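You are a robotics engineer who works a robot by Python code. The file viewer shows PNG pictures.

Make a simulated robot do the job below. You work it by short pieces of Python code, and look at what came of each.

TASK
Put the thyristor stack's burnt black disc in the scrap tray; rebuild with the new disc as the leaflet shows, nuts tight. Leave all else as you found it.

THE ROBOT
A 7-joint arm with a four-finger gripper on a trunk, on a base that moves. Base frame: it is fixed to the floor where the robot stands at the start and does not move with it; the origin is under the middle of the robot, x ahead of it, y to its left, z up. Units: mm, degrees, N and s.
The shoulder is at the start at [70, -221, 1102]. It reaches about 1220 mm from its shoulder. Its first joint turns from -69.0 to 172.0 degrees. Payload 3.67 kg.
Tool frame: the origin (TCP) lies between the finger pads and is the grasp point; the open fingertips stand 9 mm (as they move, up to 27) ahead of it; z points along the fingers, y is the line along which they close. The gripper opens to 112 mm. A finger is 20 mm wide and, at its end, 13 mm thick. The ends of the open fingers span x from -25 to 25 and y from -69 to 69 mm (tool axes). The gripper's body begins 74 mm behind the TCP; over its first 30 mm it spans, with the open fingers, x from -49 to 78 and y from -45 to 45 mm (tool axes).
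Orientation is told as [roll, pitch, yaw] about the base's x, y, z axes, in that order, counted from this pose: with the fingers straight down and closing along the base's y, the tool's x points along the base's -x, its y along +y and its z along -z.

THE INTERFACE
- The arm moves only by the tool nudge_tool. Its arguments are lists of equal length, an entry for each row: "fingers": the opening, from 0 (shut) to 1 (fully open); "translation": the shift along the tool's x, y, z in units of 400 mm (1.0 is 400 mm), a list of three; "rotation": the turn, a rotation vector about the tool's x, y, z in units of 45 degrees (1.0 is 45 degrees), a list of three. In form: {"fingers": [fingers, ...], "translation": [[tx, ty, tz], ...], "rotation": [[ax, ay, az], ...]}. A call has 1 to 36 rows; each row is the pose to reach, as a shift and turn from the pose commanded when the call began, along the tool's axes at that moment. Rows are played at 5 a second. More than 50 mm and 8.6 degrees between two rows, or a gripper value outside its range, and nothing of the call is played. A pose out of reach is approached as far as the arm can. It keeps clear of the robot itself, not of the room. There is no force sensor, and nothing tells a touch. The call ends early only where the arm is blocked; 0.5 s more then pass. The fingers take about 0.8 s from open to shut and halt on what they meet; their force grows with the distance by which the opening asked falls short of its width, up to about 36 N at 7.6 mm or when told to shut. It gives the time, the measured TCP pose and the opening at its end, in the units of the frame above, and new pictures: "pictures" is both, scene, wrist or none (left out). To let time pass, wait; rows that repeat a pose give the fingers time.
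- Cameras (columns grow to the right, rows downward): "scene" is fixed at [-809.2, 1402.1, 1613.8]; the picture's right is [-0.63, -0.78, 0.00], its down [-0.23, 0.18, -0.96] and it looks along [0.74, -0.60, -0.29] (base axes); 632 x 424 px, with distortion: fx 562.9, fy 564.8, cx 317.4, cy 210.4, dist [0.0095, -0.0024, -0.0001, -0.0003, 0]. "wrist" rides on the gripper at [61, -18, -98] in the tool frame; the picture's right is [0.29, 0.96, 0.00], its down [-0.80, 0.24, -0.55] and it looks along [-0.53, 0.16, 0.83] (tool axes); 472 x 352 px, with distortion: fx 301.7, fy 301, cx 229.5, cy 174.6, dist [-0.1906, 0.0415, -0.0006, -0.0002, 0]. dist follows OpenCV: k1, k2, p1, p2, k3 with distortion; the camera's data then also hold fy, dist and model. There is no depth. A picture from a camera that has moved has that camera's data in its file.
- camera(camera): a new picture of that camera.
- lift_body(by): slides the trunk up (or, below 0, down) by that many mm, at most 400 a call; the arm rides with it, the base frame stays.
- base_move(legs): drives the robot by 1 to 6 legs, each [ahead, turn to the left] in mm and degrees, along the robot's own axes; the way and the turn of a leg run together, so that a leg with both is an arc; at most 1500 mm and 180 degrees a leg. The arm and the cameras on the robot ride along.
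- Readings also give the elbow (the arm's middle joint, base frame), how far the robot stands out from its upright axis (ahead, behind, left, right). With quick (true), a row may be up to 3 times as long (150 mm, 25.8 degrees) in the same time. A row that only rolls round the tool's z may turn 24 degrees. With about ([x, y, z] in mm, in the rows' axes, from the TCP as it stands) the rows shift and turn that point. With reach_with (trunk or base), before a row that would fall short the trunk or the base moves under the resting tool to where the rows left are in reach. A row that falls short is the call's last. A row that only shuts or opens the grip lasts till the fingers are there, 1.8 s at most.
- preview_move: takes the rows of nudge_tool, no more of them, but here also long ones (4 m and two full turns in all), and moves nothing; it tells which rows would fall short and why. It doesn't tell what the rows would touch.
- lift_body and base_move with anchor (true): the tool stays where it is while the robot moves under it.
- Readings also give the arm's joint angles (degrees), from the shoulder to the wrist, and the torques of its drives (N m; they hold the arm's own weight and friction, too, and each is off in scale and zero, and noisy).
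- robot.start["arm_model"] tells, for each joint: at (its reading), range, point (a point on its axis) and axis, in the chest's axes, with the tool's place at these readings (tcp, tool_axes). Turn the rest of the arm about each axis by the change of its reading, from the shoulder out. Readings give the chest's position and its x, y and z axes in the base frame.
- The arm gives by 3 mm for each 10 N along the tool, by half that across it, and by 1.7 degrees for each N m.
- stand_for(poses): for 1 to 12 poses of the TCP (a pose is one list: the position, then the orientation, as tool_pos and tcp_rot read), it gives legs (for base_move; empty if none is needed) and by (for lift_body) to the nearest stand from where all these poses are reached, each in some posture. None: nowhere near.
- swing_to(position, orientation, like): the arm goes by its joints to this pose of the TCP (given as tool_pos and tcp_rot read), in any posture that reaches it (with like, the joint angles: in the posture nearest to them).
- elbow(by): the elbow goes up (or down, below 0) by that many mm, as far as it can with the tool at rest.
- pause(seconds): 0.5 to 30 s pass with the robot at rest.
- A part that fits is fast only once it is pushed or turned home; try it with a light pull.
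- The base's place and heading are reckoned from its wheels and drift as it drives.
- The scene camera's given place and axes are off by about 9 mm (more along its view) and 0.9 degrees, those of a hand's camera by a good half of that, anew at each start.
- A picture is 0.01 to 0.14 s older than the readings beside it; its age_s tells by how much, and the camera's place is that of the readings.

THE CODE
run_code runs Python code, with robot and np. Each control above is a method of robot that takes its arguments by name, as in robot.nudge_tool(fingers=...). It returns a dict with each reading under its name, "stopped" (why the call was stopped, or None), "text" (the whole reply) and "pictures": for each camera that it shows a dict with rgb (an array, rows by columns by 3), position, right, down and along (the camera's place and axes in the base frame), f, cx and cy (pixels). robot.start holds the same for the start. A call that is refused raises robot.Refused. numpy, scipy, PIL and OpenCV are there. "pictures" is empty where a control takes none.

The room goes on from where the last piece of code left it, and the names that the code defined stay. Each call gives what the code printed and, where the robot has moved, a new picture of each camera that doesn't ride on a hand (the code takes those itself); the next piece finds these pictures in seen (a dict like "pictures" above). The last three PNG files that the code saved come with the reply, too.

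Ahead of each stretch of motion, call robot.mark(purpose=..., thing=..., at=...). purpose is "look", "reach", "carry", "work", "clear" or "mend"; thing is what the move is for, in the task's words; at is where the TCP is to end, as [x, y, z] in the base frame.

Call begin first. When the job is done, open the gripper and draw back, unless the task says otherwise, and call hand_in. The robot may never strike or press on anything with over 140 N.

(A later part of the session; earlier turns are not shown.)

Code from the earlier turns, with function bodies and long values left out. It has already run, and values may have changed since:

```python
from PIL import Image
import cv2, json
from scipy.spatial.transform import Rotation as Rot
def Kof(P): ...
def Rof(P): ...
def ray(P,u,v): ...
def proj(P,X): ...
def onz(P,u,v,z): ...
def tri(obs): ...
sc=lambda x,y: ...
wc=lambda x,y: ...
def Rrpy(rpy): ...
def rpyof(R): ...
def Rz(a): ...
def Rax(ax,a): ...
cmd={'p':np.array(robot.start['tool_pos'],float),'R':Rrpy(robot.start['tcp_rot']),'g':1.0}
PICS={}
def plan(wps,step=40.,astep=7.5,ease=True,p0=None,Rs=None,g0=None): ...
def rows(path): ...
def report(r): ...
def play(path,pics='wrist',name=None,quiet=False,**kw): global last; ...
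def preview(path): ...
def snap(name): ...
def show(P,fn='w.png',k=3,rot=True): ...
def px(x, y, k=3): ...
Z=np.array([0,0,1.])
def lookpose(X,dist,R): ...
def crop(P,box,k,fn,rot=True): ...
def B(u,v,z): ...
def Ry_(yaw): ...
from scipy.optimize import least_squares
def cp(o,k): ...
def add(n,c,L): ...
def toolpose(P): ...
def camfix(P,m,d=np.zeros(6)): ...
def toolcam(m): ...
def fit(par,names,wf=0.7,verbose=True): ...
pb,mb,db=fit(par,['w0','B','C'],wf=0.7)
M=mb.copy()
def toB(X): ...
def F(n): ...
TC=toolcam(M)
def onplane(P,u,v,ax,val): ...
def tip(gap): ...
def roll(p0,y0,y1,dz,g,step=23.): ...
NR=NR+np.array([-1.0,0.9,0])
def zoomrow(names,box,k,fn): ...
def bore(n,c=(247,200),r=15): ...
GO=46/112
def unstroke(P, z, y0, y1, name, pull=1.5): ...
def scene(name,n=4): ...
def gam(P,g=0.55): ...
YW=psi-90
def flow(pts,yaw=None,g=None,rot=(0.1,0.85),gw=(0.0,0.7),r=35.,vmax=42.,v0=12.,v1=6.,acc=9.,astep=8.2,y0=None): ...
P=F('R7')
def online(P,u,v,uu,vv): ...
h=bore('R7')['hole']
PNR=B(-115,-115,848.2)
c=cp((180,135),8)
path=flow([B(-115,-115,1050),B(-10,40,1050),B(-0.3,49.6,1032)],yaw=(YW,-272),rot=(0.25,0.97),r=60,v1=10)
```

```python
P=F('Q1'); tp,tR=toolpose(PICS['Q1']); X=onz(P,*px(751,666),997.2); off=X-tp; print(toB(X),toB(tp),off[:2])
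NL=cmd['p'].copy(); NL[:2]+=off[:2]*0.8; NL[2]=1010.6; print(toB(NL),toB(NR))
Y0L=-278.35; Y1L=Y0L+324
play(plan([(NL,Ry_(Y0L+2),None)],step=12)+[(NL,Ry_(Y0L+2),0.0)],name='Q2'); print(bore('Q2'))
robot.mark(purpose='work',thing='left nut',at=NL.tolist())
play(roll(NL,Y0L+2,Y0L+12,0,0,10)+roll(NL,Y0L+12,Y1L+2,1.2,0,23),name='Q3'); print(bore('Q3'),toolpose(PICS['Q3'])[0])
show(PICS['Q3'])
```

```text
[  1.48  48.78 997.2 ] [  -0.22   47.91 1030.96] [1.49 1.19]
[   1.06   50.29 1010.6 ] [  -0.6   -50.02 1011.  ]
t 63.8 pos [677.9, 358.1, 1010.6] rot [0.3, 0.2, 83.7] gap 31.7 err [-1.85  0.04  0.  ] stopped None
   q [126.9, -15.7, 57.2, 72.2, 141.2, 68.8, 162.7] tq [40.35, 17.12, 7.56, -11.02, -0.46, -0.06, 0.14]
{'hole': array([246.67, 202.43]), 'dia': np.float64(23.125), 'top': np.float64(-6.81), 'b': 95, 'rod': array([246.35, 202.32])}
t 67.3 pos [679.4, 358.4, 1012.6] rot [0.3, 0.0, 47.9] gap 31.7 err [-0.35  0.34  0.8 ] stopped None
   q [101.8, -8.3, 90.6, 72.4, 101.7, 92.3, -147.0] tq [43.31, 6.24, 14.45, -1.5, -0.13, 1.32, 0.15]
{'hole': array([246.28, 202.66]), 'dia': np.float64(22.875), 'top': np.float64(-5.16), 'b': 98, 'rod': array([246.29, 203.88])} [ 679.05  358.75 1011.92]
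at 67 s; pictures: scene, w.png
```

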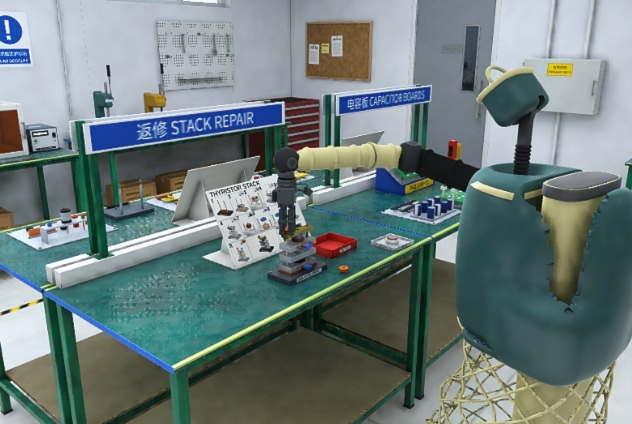

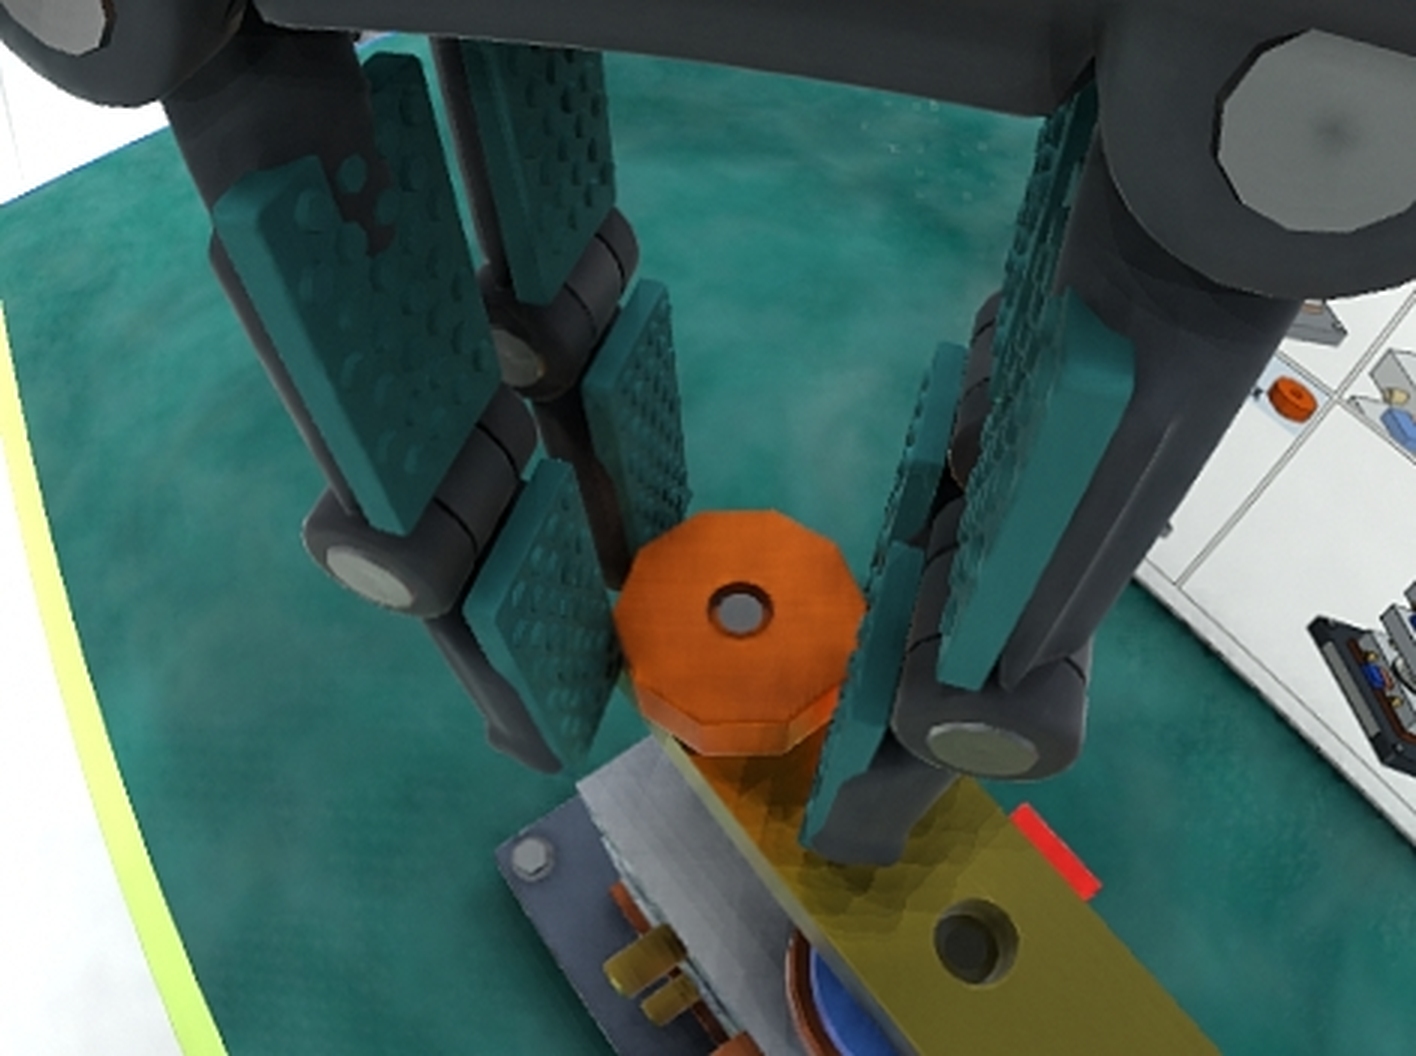

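```python
PITCH=1.35
NL[:2]+=np.array([-0.6,0.1]); zL=1010.6+1.2
prev=bore('Q3')['top']; names=['Q3']
for i in range(4,8):
    zL=unstroke(NL,zL,Y0L+2,Y1L+2,f'Q{i}',pull=0.0 if i<6 else 2.2); names.append(f'Q{i}')
    t=bore(f'Q{i}')['top']
    if not 0.4<t-prev<2.3: break
    prev=t
zoomrow(names,(222,175,272,225),7,'a.png'); show(PICS[names[-1]])
```

```text
t 74.6 pos [677.0, 356.9, 1012.9] rot [0.1, -0.2, 47.8] gap 31.7 err [-2.15 -1.26 -0.12] stopped None
   q [101.7, -8.2, 90.8, 72.5, 101.4, 92.4, -146.7] tq [44.13, 6.09, 13.43, -1.64, -0.28, 0.3, 0.12]
    Q4 {'hole': array([246.25, 201.04]), 'dia': np.float64(23.25), 'top': np.float64(-4.16), 'b': 74, 'rod': array([246.11, 203.33])} [ 678.86  357.92 1012.75]
t 82.0 pos [678.3, 358.5, 1015.7] rot [-0.1, 0.2, 47.7] gap 30.1 err [-0.85  0.34  1.47] stopped None
   q [101.6, -8.4, 91.1, 72.2, 101.2, 93.0, -146.7] tq [43.12, 2.25, 16.16, -1.44, 0.39, -0.32, 0.0]
    Q5 {'hole': array([245.63, 203.17]), 'dia': np.float64(22.5), 'top': np.float64(-2.79), 'b': 49, 'rod': array([245.55, 206.77])} [ 679.33  358.08 1014.09]
t 89.7 pos [678.3, 356.9, 1014.7] rot [0.1, 0.3, 47.9] gap 30.1 err [-0.85 -1.26 -2.95] stopped None
   q [101.5, -8.3, 91.4, 72.3, 101.1, 93.3, -146.8] tq [50.06, 5.98, 19.17, -3.19, -0.46, -0.32, 0.11]
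    Q6 {'hole': array([246.22, 200.04]), 'dia': np.float64(22.5), 'top': np.float64(-1.04), 'b': 33, 'rod': array([245.34, 204.41])} [ 678.26  358.98 1014.18]
t 96.8 pos [678.4, 359.0, 1018.5] rot [0.2, -0.1, 47.7] gap 30.3 err [-0.75  0.84 -0.36] stopped None
   q [101.4, -8.3, 91.8, 72.2, 100.9, 93.4, -146.6] tq [44.96, 4.28, 15.11, -1.8, 0.03, 0.05, 0.24]
    Q7 {'hole': array([245.59, 202.24]), 'dia': np.float64(22.0), 'top': np.float64(-4.24), 'b': 25, 'rod': array([239.88, 205.17])} [ 678.98  357.51 1017.89]
at 97 s; pictures: scene, a.png, w.png
```

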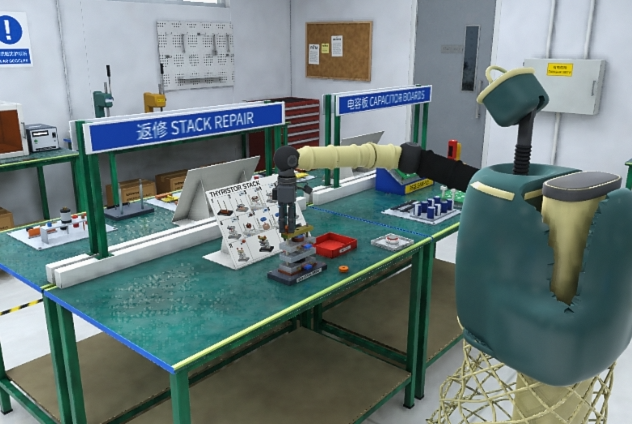

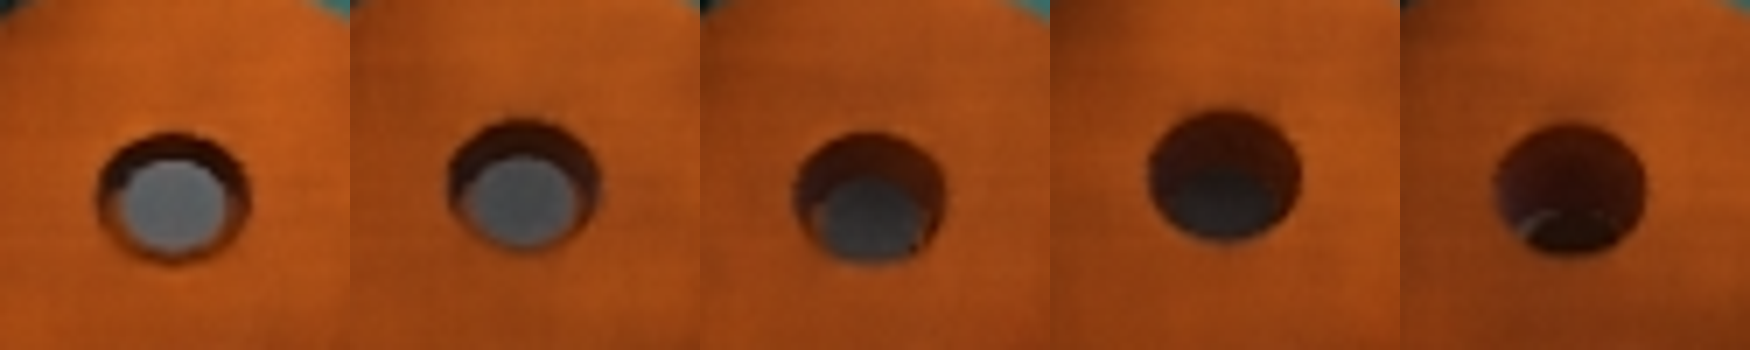

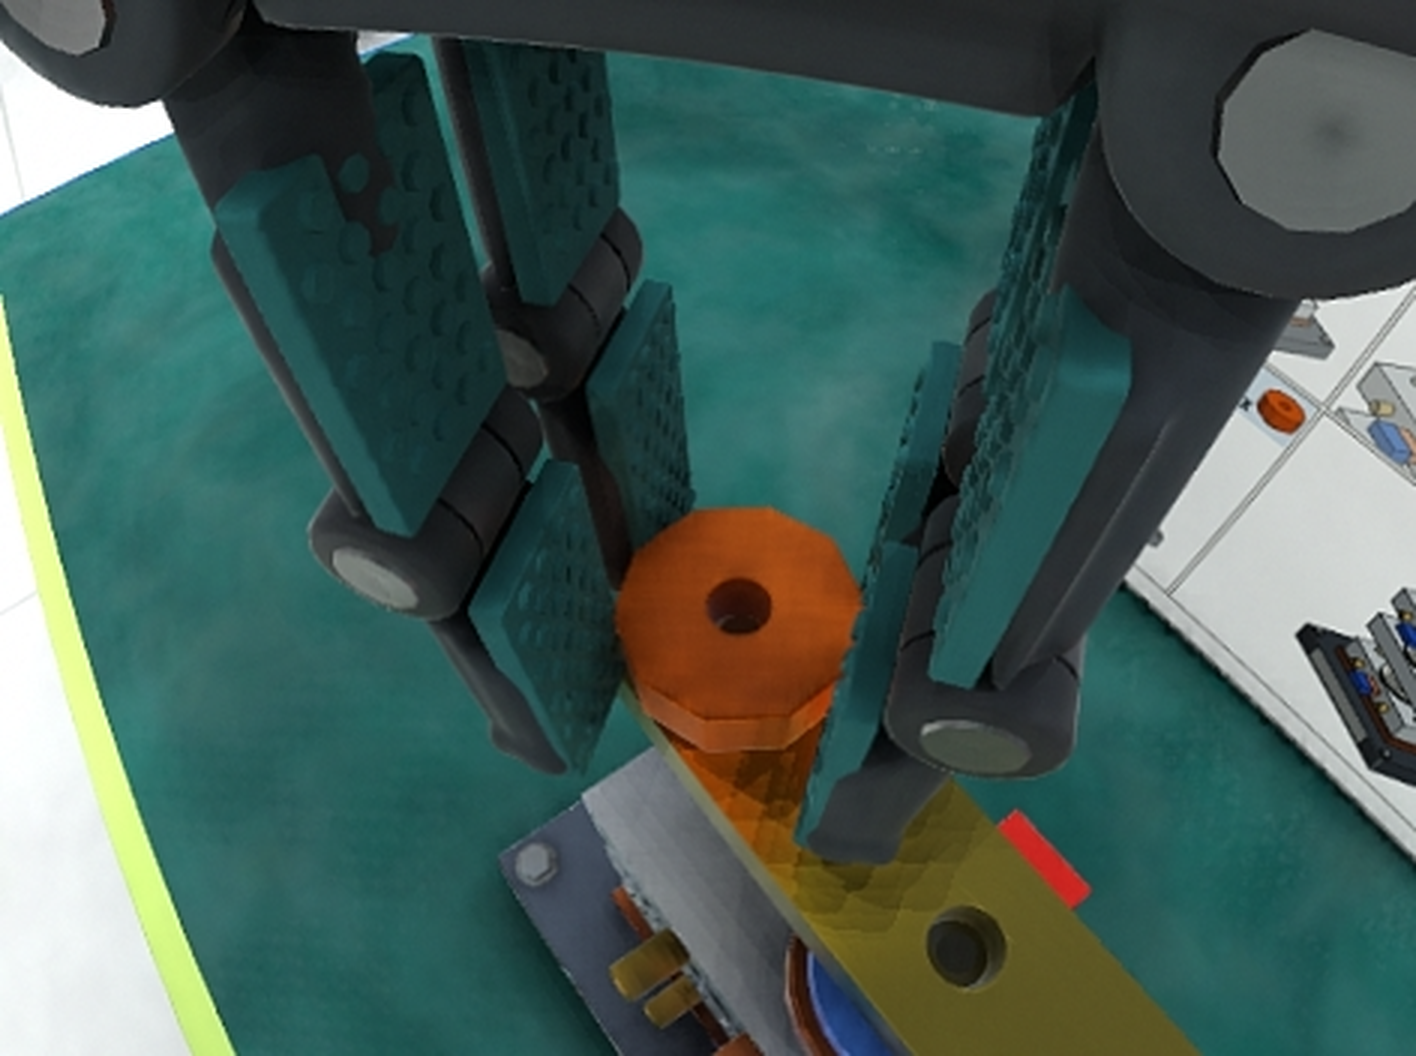

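```python
PNL=B(-115,105,848.4)
robot.mark(purpose='carry',thing='left nut',at=PNL.tolist())
p=cmd['p'].copy()
play(plan([(p+Z*5,None,None,5),(p+Z*24,None,None,10)]),name='Q8'); b=bore('Q8'); print(b)
assert abs(b['hole'][1]-202.2)<2
path=flow([B(-115,105,1030),B(-115,105,856)],yaw=(Y1L+2,YW),rot=(0.03,0.62),r=70,v1=8)
path+=[(B(-115,105,851),Ry_(YW),0),(PNL,Ry_(YW),0)]
play(path,name='Q9'); show(PICS['Q9']); print(bore('Q9'),toB(toolpose(PICS['Q9'])[0]))
```

```text
t 97.9 pos [677.5, 356.9, 1043.0] rot [0.3, -0.1, 47.5] gap 30.3 err [-1.65 -1.26  0.14] stopped None
   q [102.9, -8.4, 92.9, 71.5, 102.0, 94.7, -146.8] tq [45.12, 5.54, 15.07, -2.39, -0.04, 0.15, 0.18]
{'hole': array([245.94, 202.21]), 'dia': np.float64(20.625), 'top': np.float64(2.54), 'b': 28, 'rod': array([245.74, 208.62])}
t 102.6 pos [553.5, 387.8, 849.2] rot [-0.1, 0.0, -78.3] gap 30.3 err [-1.53 -0.4   0.8 ] stopped None
   q [102.4, -12.4, 74.8, 86.5, 104.0, 73.4, -6.5] tq [40.26, 4.84, 16.28, -1.88, 0.03, 0.0, 0.16]
{'hole': array([245.72, 202.03]), 'dia': np.float64(22.625), 'top': np.float64(-9.65), 'b': 23, 'rod': array([244.5 , 206.56])} [-115.76  105.35  848.14]
at 103 s; pictures: scene, w.png
```

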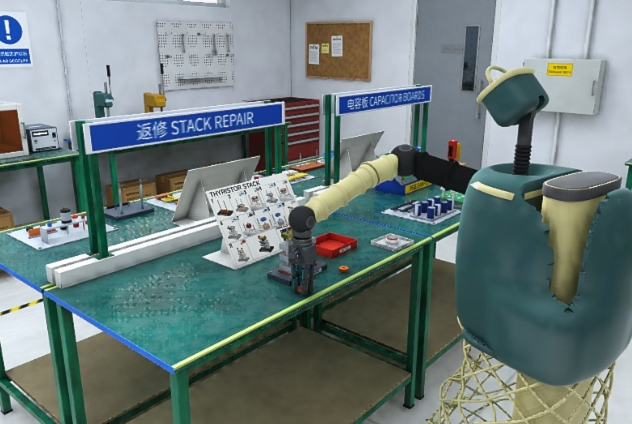

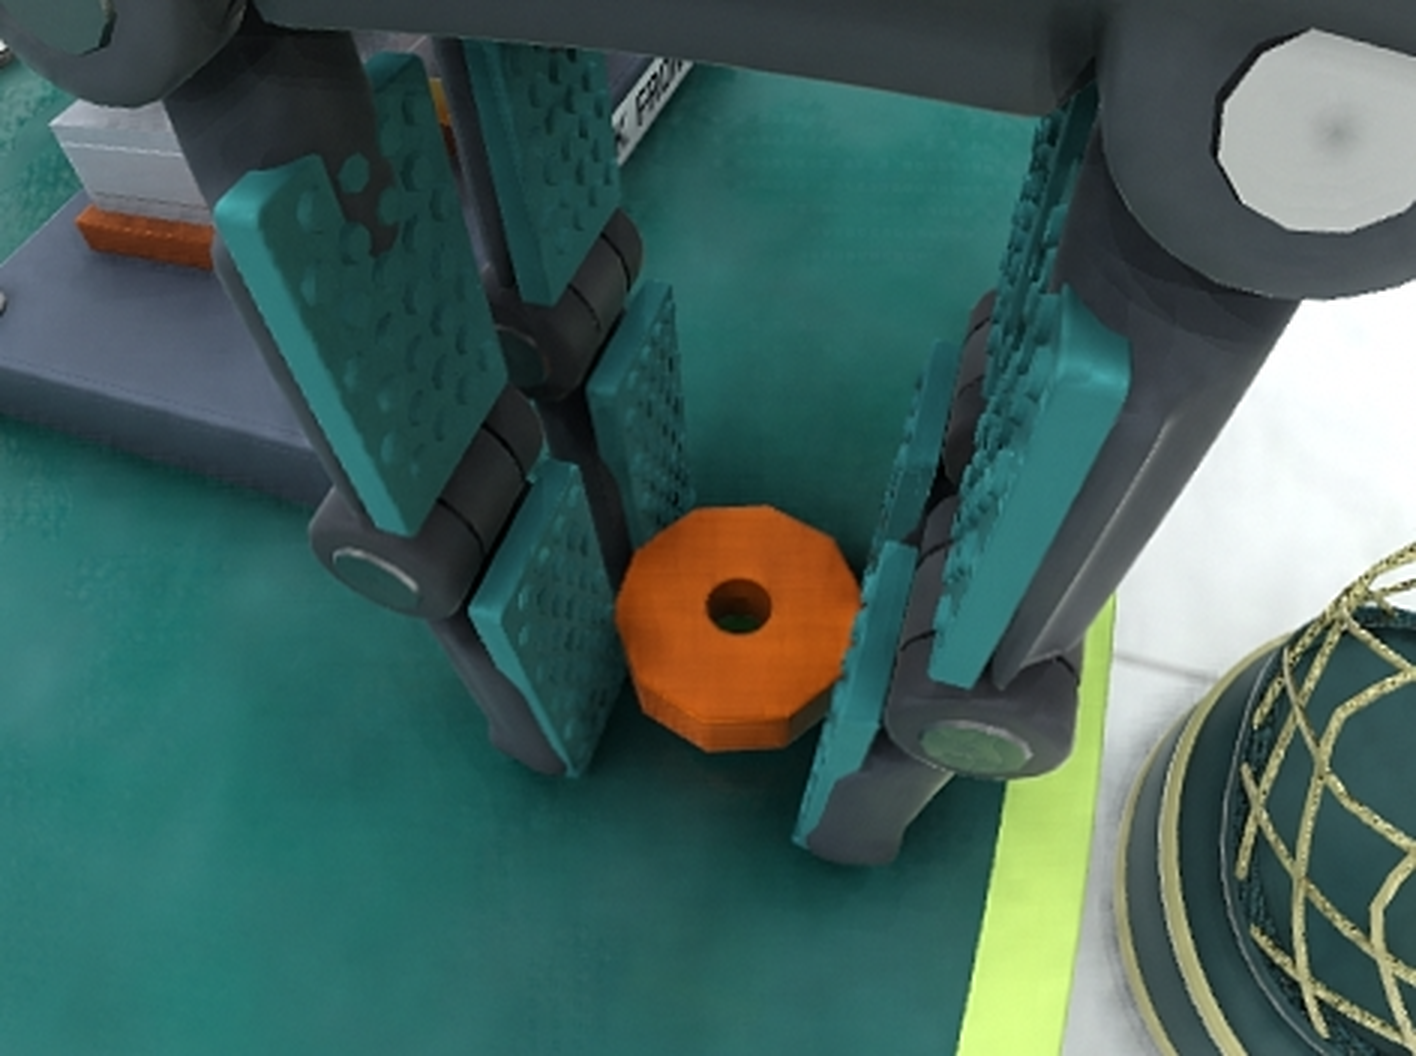

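```python
play([(PNL,Ry_(YW),GO)],name='Q10'); print(bore('Q10'))
robot.mark(purpose='reach',thing='clamp bar',at=B(0,0,996).tolist())
path=flow([B(-115,105,1045),B(0,0,1050),B(0,0,1022)],r=55,v1=10)
play(path,name='K1'); show(PICS['K1'])
```

```text
t 103.1 pos [553.7, 387.9, 848.9] rot [-0.1, 0.0, -78.3] gap 46.1 err [-1.33 -0.3   0.5 ] stopped None
   q [102.4, -12.4, 74.8, 86.5, 104.0, 73.4, -6.5] tq [39.77, 6.32, 15.62, -2.84, 0.15, 0.05, 0.09]
{'hole': array([246.29, 201.67]), 'dia': np.float64(22.875), 'top': np.float64(-9.79), 'b': 30, 'rod': array([245.26, 205.01])}
t 105.7 pos [686.2, 308.3, 1023.1] rot [-0.2, 0.0, -78.3] gap 46.1 err [-2.67 -0.29  1.1 ] stopped None
   q [109.0, -3.3, 82.4, 77.4, 110.7, 86.1, -22.9] tq [45.56, 7.33, 15.53, -5.52, -0.14, 0.03, 0.11]
at 106 s; pictures: scene, w.png
```

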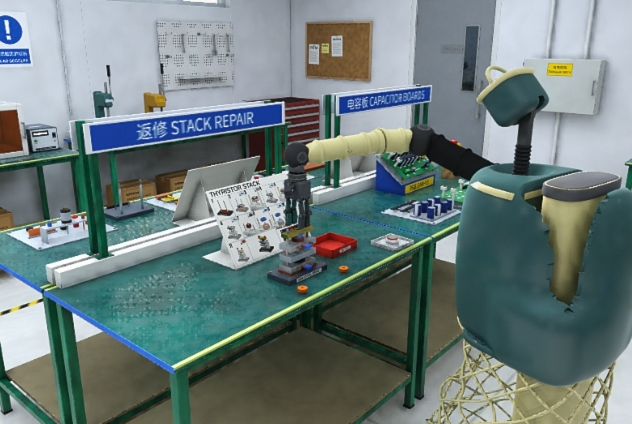

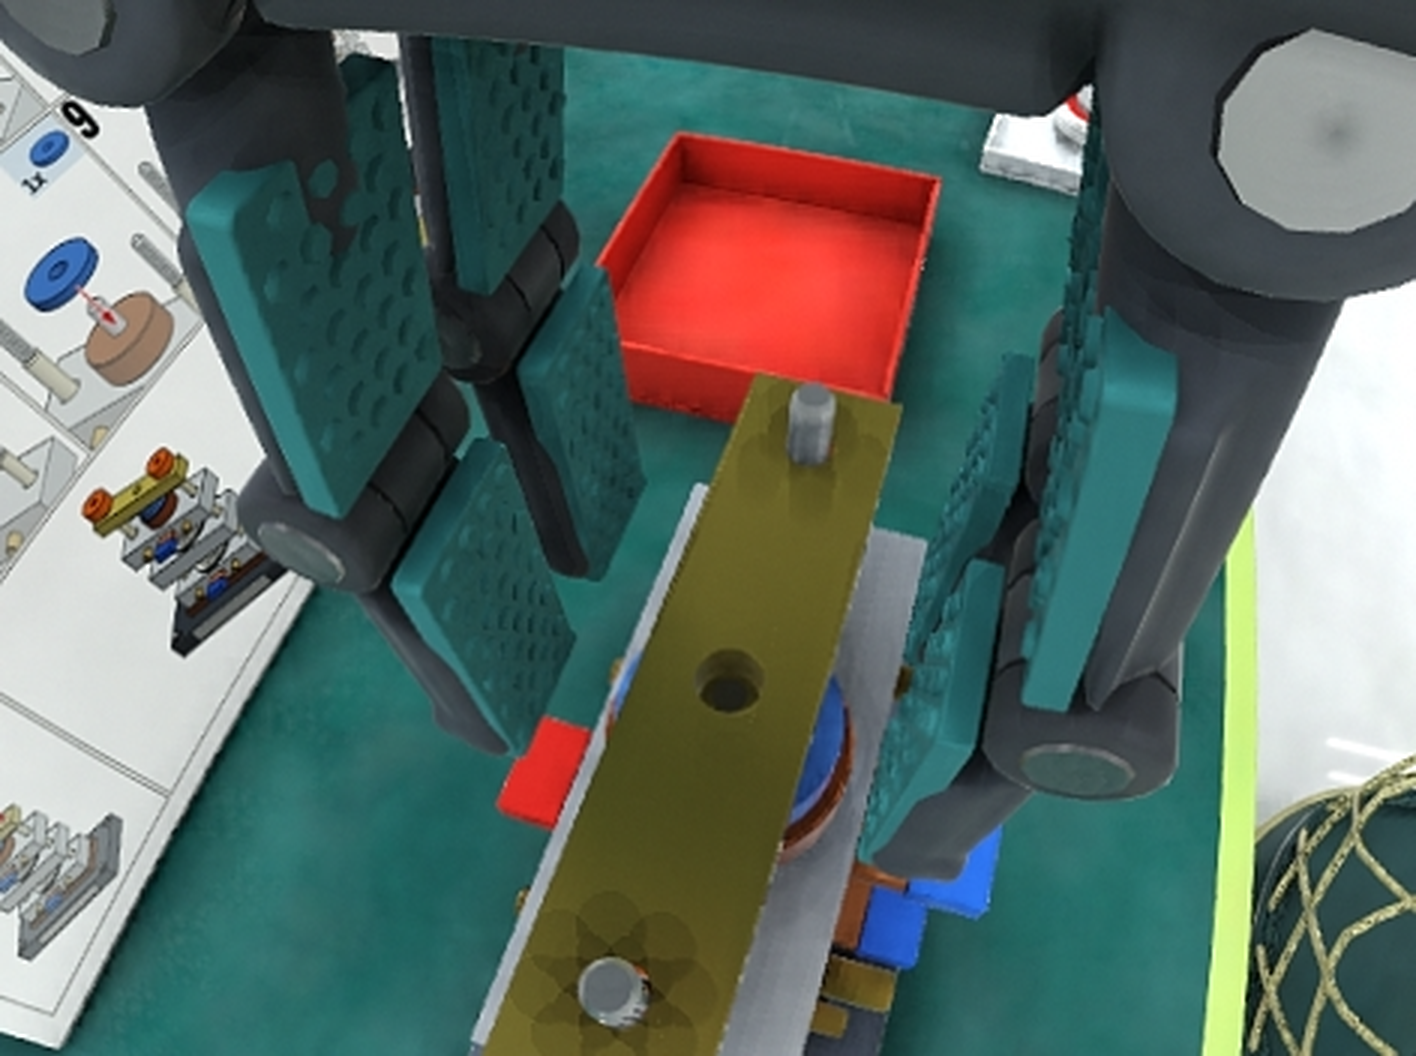

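```python
def locate(n,pairs,sp=0.8,sr=0.12,verbose=True):
    """true tool pose from known bench points; pairs: ((u,v,z),rawpx)"""
    X=np.array([B(*a) for a,b in pairs]); uv=np.array([b for a,b in pairs])
    f=lambda d:np.r_[((proj(camfix(PICS[n],M,d),X)-uv)/0.35).ravel(),d[:3]/sp,d[3:]/sr]
    s=least_squares(f,np.zeros(6),loss='soft_l1'); d=s.x; db[n]=d
    p,R=toolpose(PICS[n]); R=Rot.from_rotvec(np.radians(d[3:])).as_matrix()@R; p=p+d[:3]
    if verbose: print(n,'tool',toB(p),'rpy',rpyof(R),'d',d,'res',(s.fun[:-6]*0.35).round(1))
    return p,R
def marks(n,X,box,k,fn,P=None,lines=None):
    P=F(n) if P is None else P
    im=Image.fromarray(PICS[n]['rgb']).rotate(180).crop(box); im=np.array(im.resize((im.width*k,im.height*k),Image.BICUBIC))
    tr=lambda uv:np.c_[(471-uv[:,0]-box[0]+.5)*k-.5,(351-uv[:,1]-box[1]+.5)*k-.5]
    if X is not None and len(X):
        for x,y in tr(proj(P,X)): cv2.drawMarker(im,(int(round(x)),int(round(y))),(255,0,255),cv2.MARKER_CROSS,12,1)
    for L in (lines or []):
        cv2.polylines(im,[np.round(tr(proj(P,L))*8).astype(np.int32)],False,(255,0,255),1,cv2.LINE_AA,3)
    Image.fromarray(im).save(fn)
def circ(u,v,z,r): return np.array([B(u+r*np.cos(a),v+r*np.sin(a),z) for a in np.linspace(0,2*np.pi,40)])
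def rect(u0,u1,v0,v1,z):
    c=[(u0,v0),(u1,v0),(u1,v1),(u0,v1),(u0,v0)]
    return np.array([B(c[i][0]+(c[i+1][0]-c[i][0])*t,c[i][1]+(c[i+1][1]-c[i][1])*t,z) for i in range(4) for t in np.linspace(0,1,12)])
locate('K1',[((0,-49.9,997.1),px(815,394)),((0,49.9,997.1),px(608,986)),((0,0,981),px(730,681)),((14.8,-65.8,981),px(755,374)),((-14.8,-65.8,981),px(902,405)),((27.9,-63.9,941.5),px(697,484)),((-27.9,-63.9,941.5),px(926,539))])
print(toB(cmd['p']))
marks('K1',None,(150,110,340,352),6,'a.png',lines=[circ(0,49.9,997.1,3),circ(0,-49.9,997.1,3),circ(0,0,981,5.2),rect(-14.8,14.8,-65.8,65.8,981),rect(-27.9,27.9,-63.9,63.9,941.5)])
```

```text
K1 tool [  -1.49    0.64 1021.78] rpy [ -0.22   0.01 -78.26] d [ 0.63  0.33 -0.04  0.02 -0.02  0.1 ] res [ 0.3  1.2 -0.2  0.1 -0.  -0.5 -0.1  0.2  0.6 -0.4  0.3  0.3 -0.7 -0.5]
[   0.    0. 1022.]
at 106 s; pictures: a.png
```

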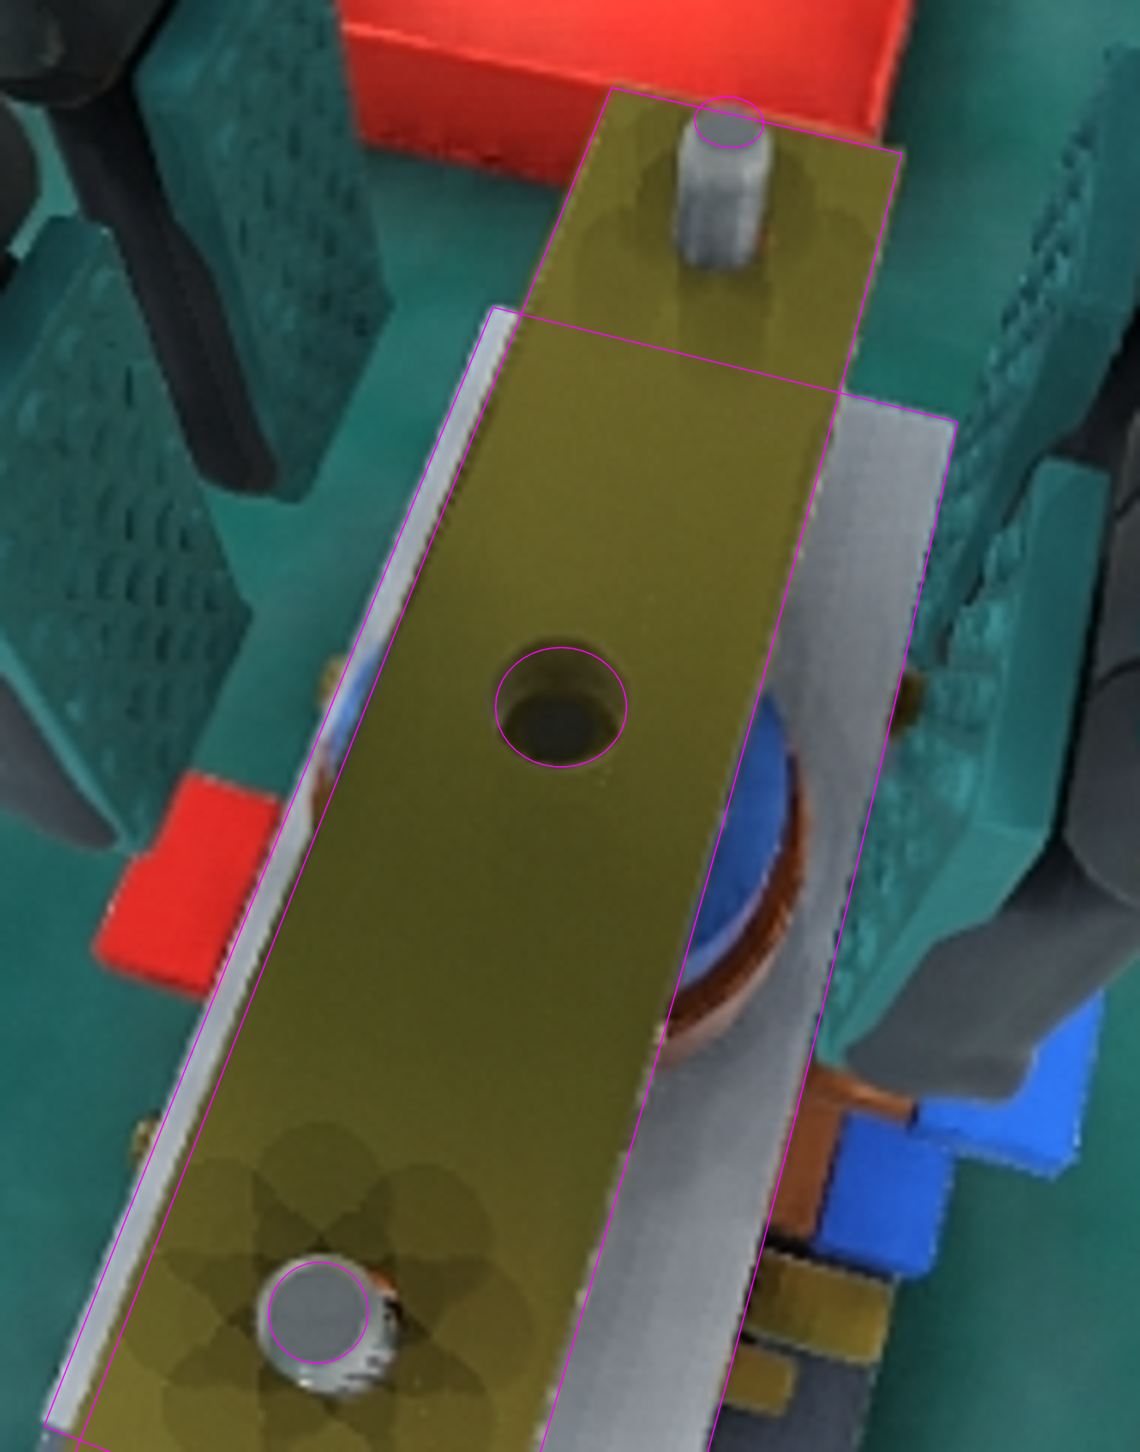

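```python
PBAR=B(1.3,-0.4,996)
play(plan([(PBAR,None,None)],step=12)+[(PBAR,cmd['R'],0.0)],name='K2')
PBS=B(-115,-5,847.3)
robot.mark(purpose='carry',thing='clamp bar',at=PBS.tolist())
play(plan([(PBAR+Z*6,None,None,6),(PBAR+Z*42,None,None,12)]),name='K3')
show(PICS['K2'],'a.png'); show(PICS['K3'])
```

```text
t 107.3 pos [688.8, 308.2, 997.6] rot [-0.1, 0.0, -78.3] gap 30.3 err [-1.42 -0.27  1.6 ] stopped None
   q [107.7, -3.3, 81.2, 78.1, 109.6, 84.5, -22.6] tq [43.41, 5.34, 13.99, -4.99, -0.12, 0.33, 0.04]
t 108.5 pos [689.5, 307.8, 1038.2] rot [-0.1, 0.0, -78.3] gap 30.3 err [-0.72 -0.67  0.2 ] stopped None
   q [109.8, -3.4, 82.9, 76.5, 111.3, 87.0, -23.5] tq [45.68, 7.3, 17.13, -5.38, -0.17, -0.04, 0.12]
at 108 s; pictures: scene, a.png, w.png
```

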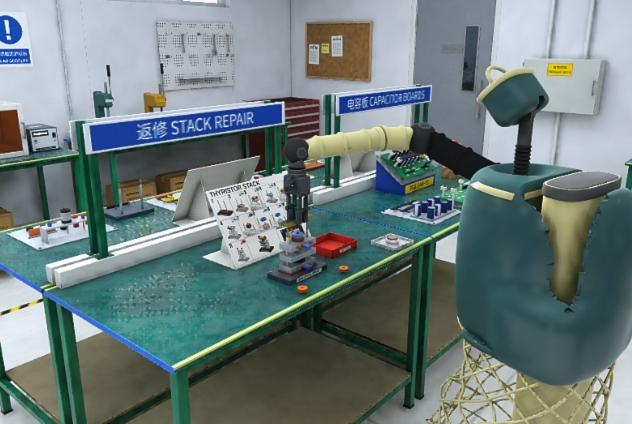

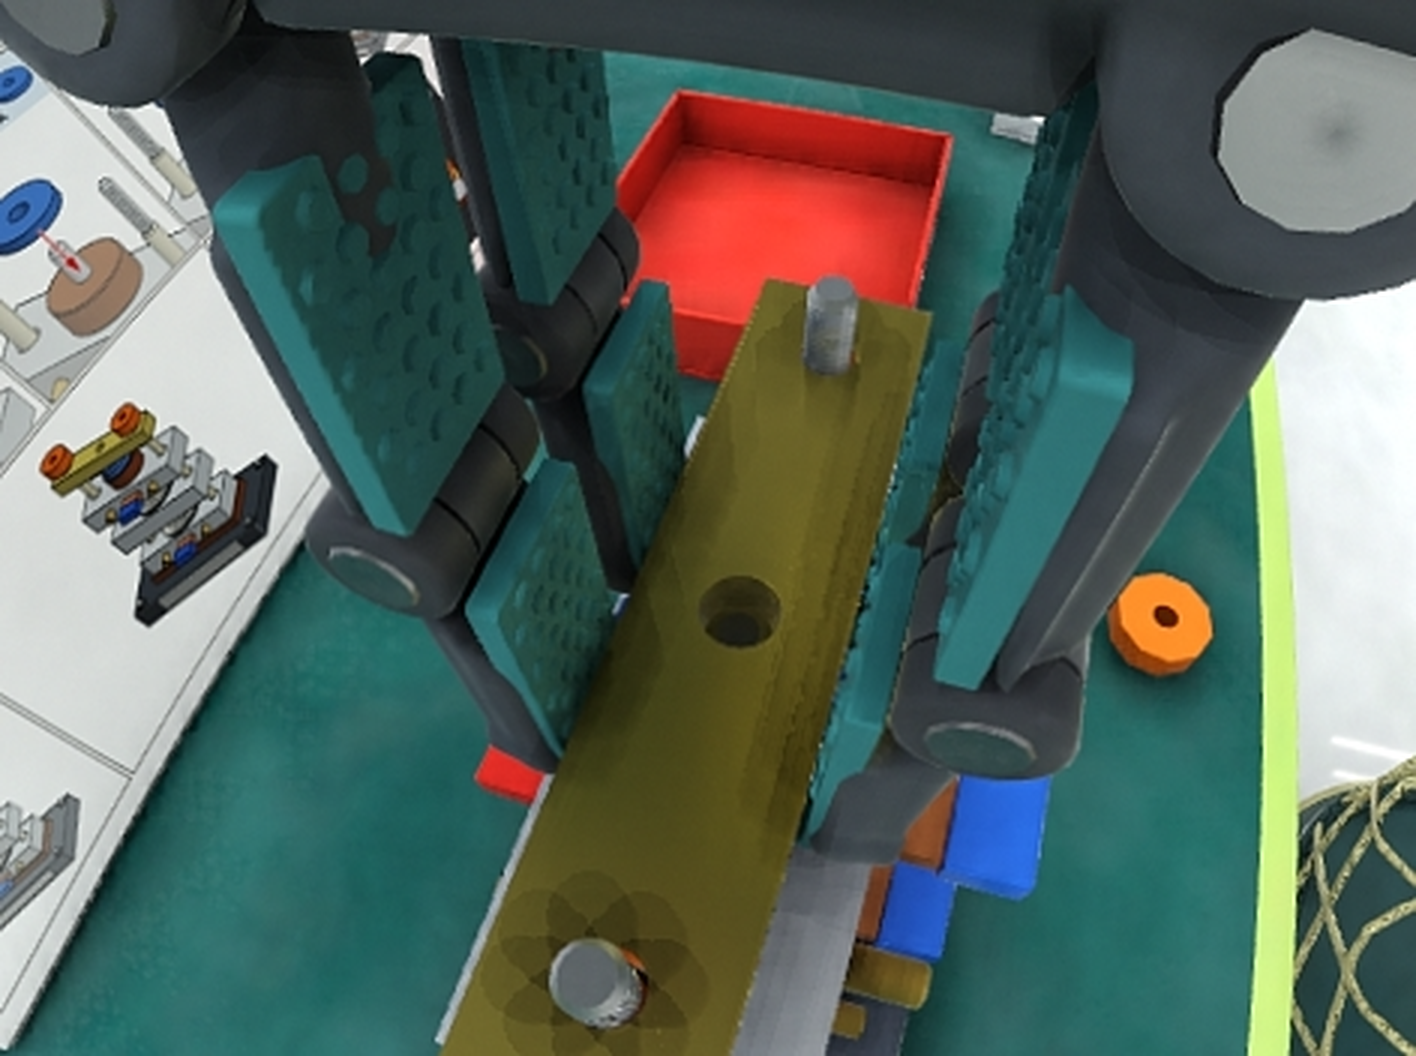

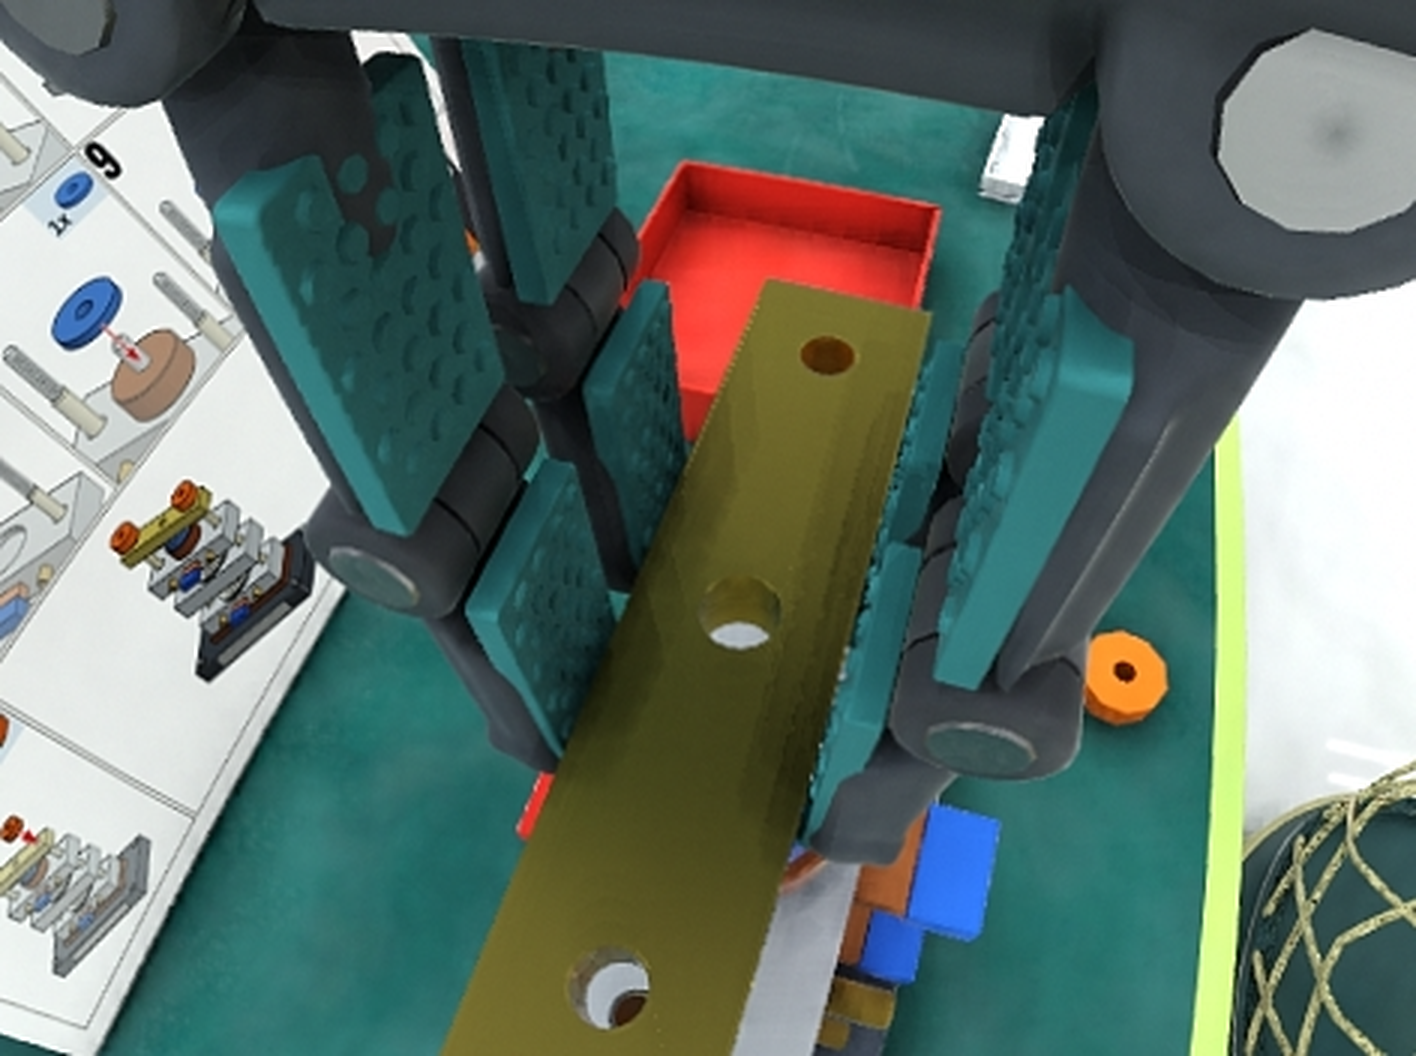

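```python
path=flow([B(-115,-5,1045),B(-115,-5,855)],r=60,v1=8)+[(B(-115,-5,850),Ry_(YW),0),(PBS,Ry_(YW),0)]
play(path,name='K4')
play([(PBS,Ry_(YW),42/112)],name='K5')
robot.mark(purpose='reach',thing='top cooler',at=B(-13,7,942).tolist())
path=flow([B(-115,-5,1040),B(-13,7,1045),B(-13,7,1010)],g=98/112,gw=(0.45,0.85),r=50,v1=10)
play(path,name='T1'); show(PICS['K4'],'a.png',2); show(PICS['K5'],'b.png',2); show(PICS['T1'])
```

```text
t 111.1 pos [577.3, 281.1, 847.6] rot [0.0, 0.2, -78.4] gap 30.3 err [0.05 0.63 0.3 ] stopped None
   q [102.4, -0.5, 74.2, 97.7, 100.7, 72.8, -6.8] tq [42.86, 5.36, 17.67, -3.13, -0.19, 0.13, 0.12]
t 111.7 pos [577.6, 281.0, 847.5] rot [0.0, 0.2, -78.4] gap 41.9 err [0.35 0.53 0.2 ] stopped None
   q [102.4, -0.5, 74.1, 97.7, 100.7, 72.7, -6.8] tq [41.75, 2.87, 15.54, -2.23, -0.05, 0.19, 0.01]
t 114.1 pos [671.9, 311.4, 1009.6] rot [-0.1, 0.1, -78.4] gap 97.6 err [-2.82 -1.42 -0.4 ] stopped None
   q [108.6, -3.2, 82.1, 79.7, 110.0, 84.8, -21.0] tq [44.55, 6.77, 14.76, -4.42, -0.14, -0.02, 0.24]
at 114 s; pictures: scene, a.png, b.png, w.png
```

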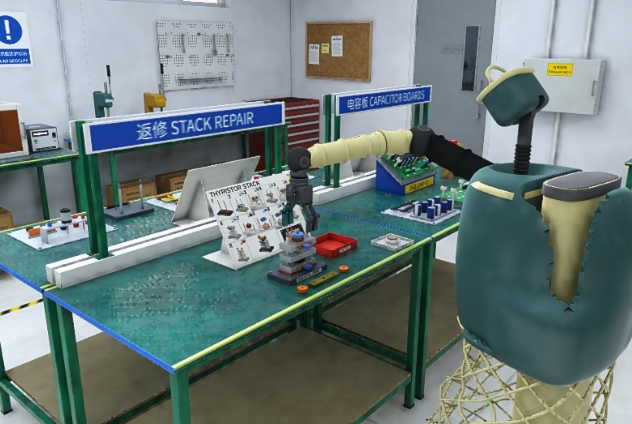

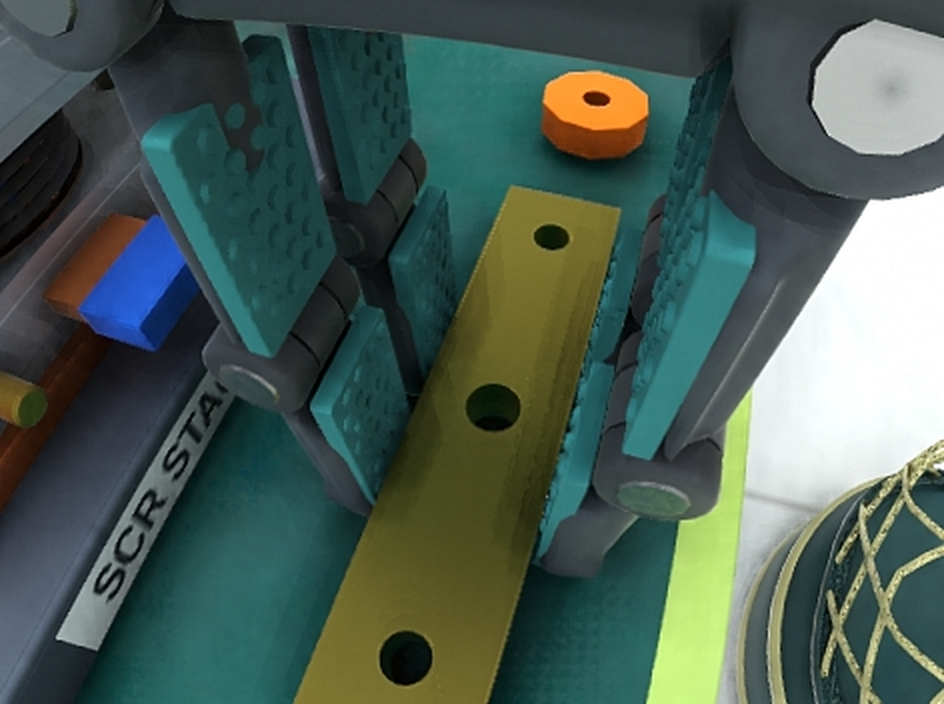

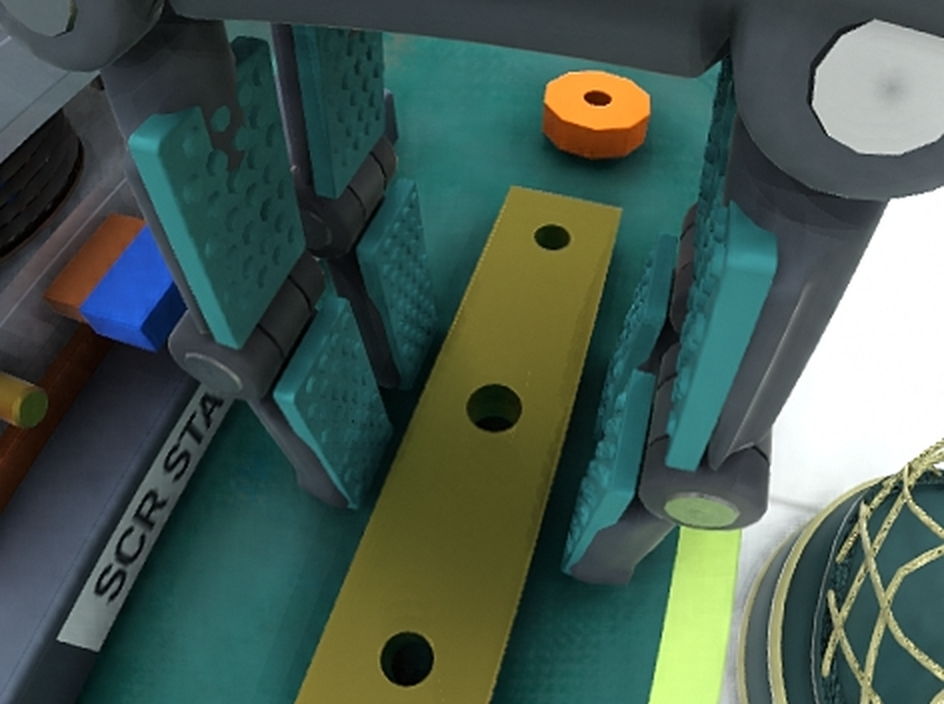

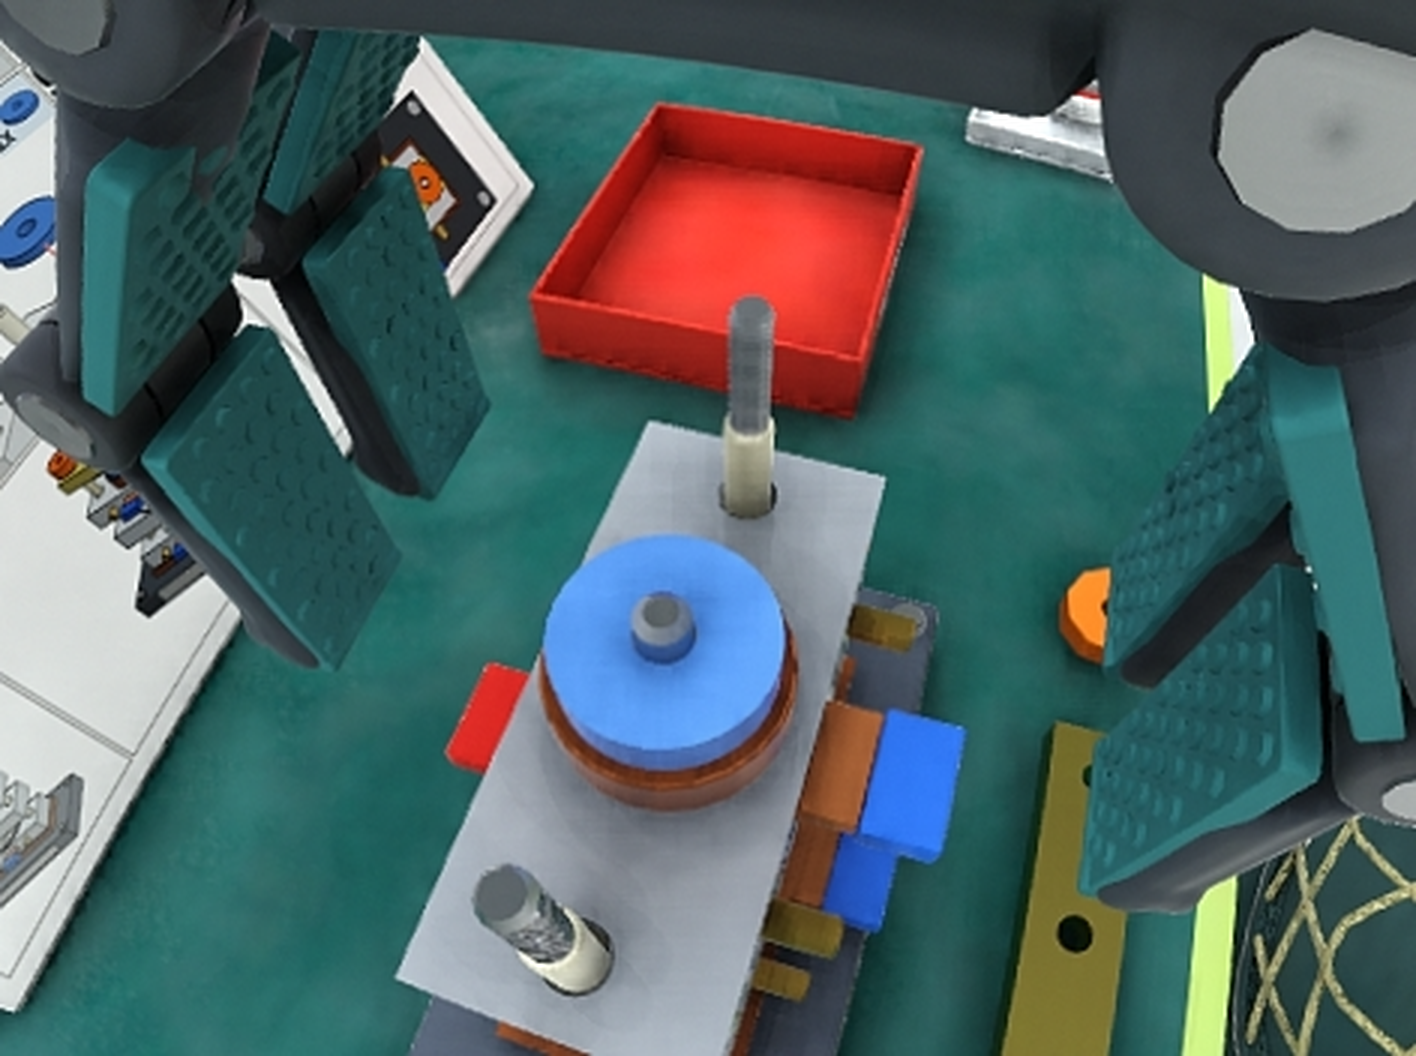

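```python
p,R=locate('T1',[((0,-49.9,997.1),px(752,307)),((0,49.9,997.1),px(502,893)),((27.9,-63.9,941.5),px(649,420)),((-27.9,-63.9,941.5),px(886,478)),((27.9,63.9,941.5),px(397,976)),((-55.9,-12.9,935.2),px(966,727)),((-55.9,12.9,935.2),px(942,849)),((-40.1,-12.9,935.2),px(891,710))])
print(toB(cmd['p']))
marks('T1',None,(120,90,340,352),6,'a.png',lines=[circ(0,49.9,997.1,3),circ(0,-49.9,997.1,3),circ(0,49.9,941.5,6),circ(0,-49.9,941.5,6),circ(0,-49.9,964,5),circ(0,0,967.5,20),circ(0,0,957.5,22),rect(-27.9,27.9,-63.9,63.9,941.5),rect(-55.9,-40.1,-12.9,12.9,935.2),rect(55.9,40.1,-12.9,12.9,897.6)])
```

```text
T1 tool [ -14.7     5.62 1009.77] rpy [ -0.02   0.24 -78.14] d [-0.55  0.46  0.53  0.26  0.09  0.13] res [ 0.2  1.1 -0.2  0.5 -0.1 -0.5  0.1  0.2 -0.1 -1.3 -0.2 -0.8  0.  -2.1  0.8  0.4]
[ -13.    7. 1010.]
at 114 s; pictures: a.png
```

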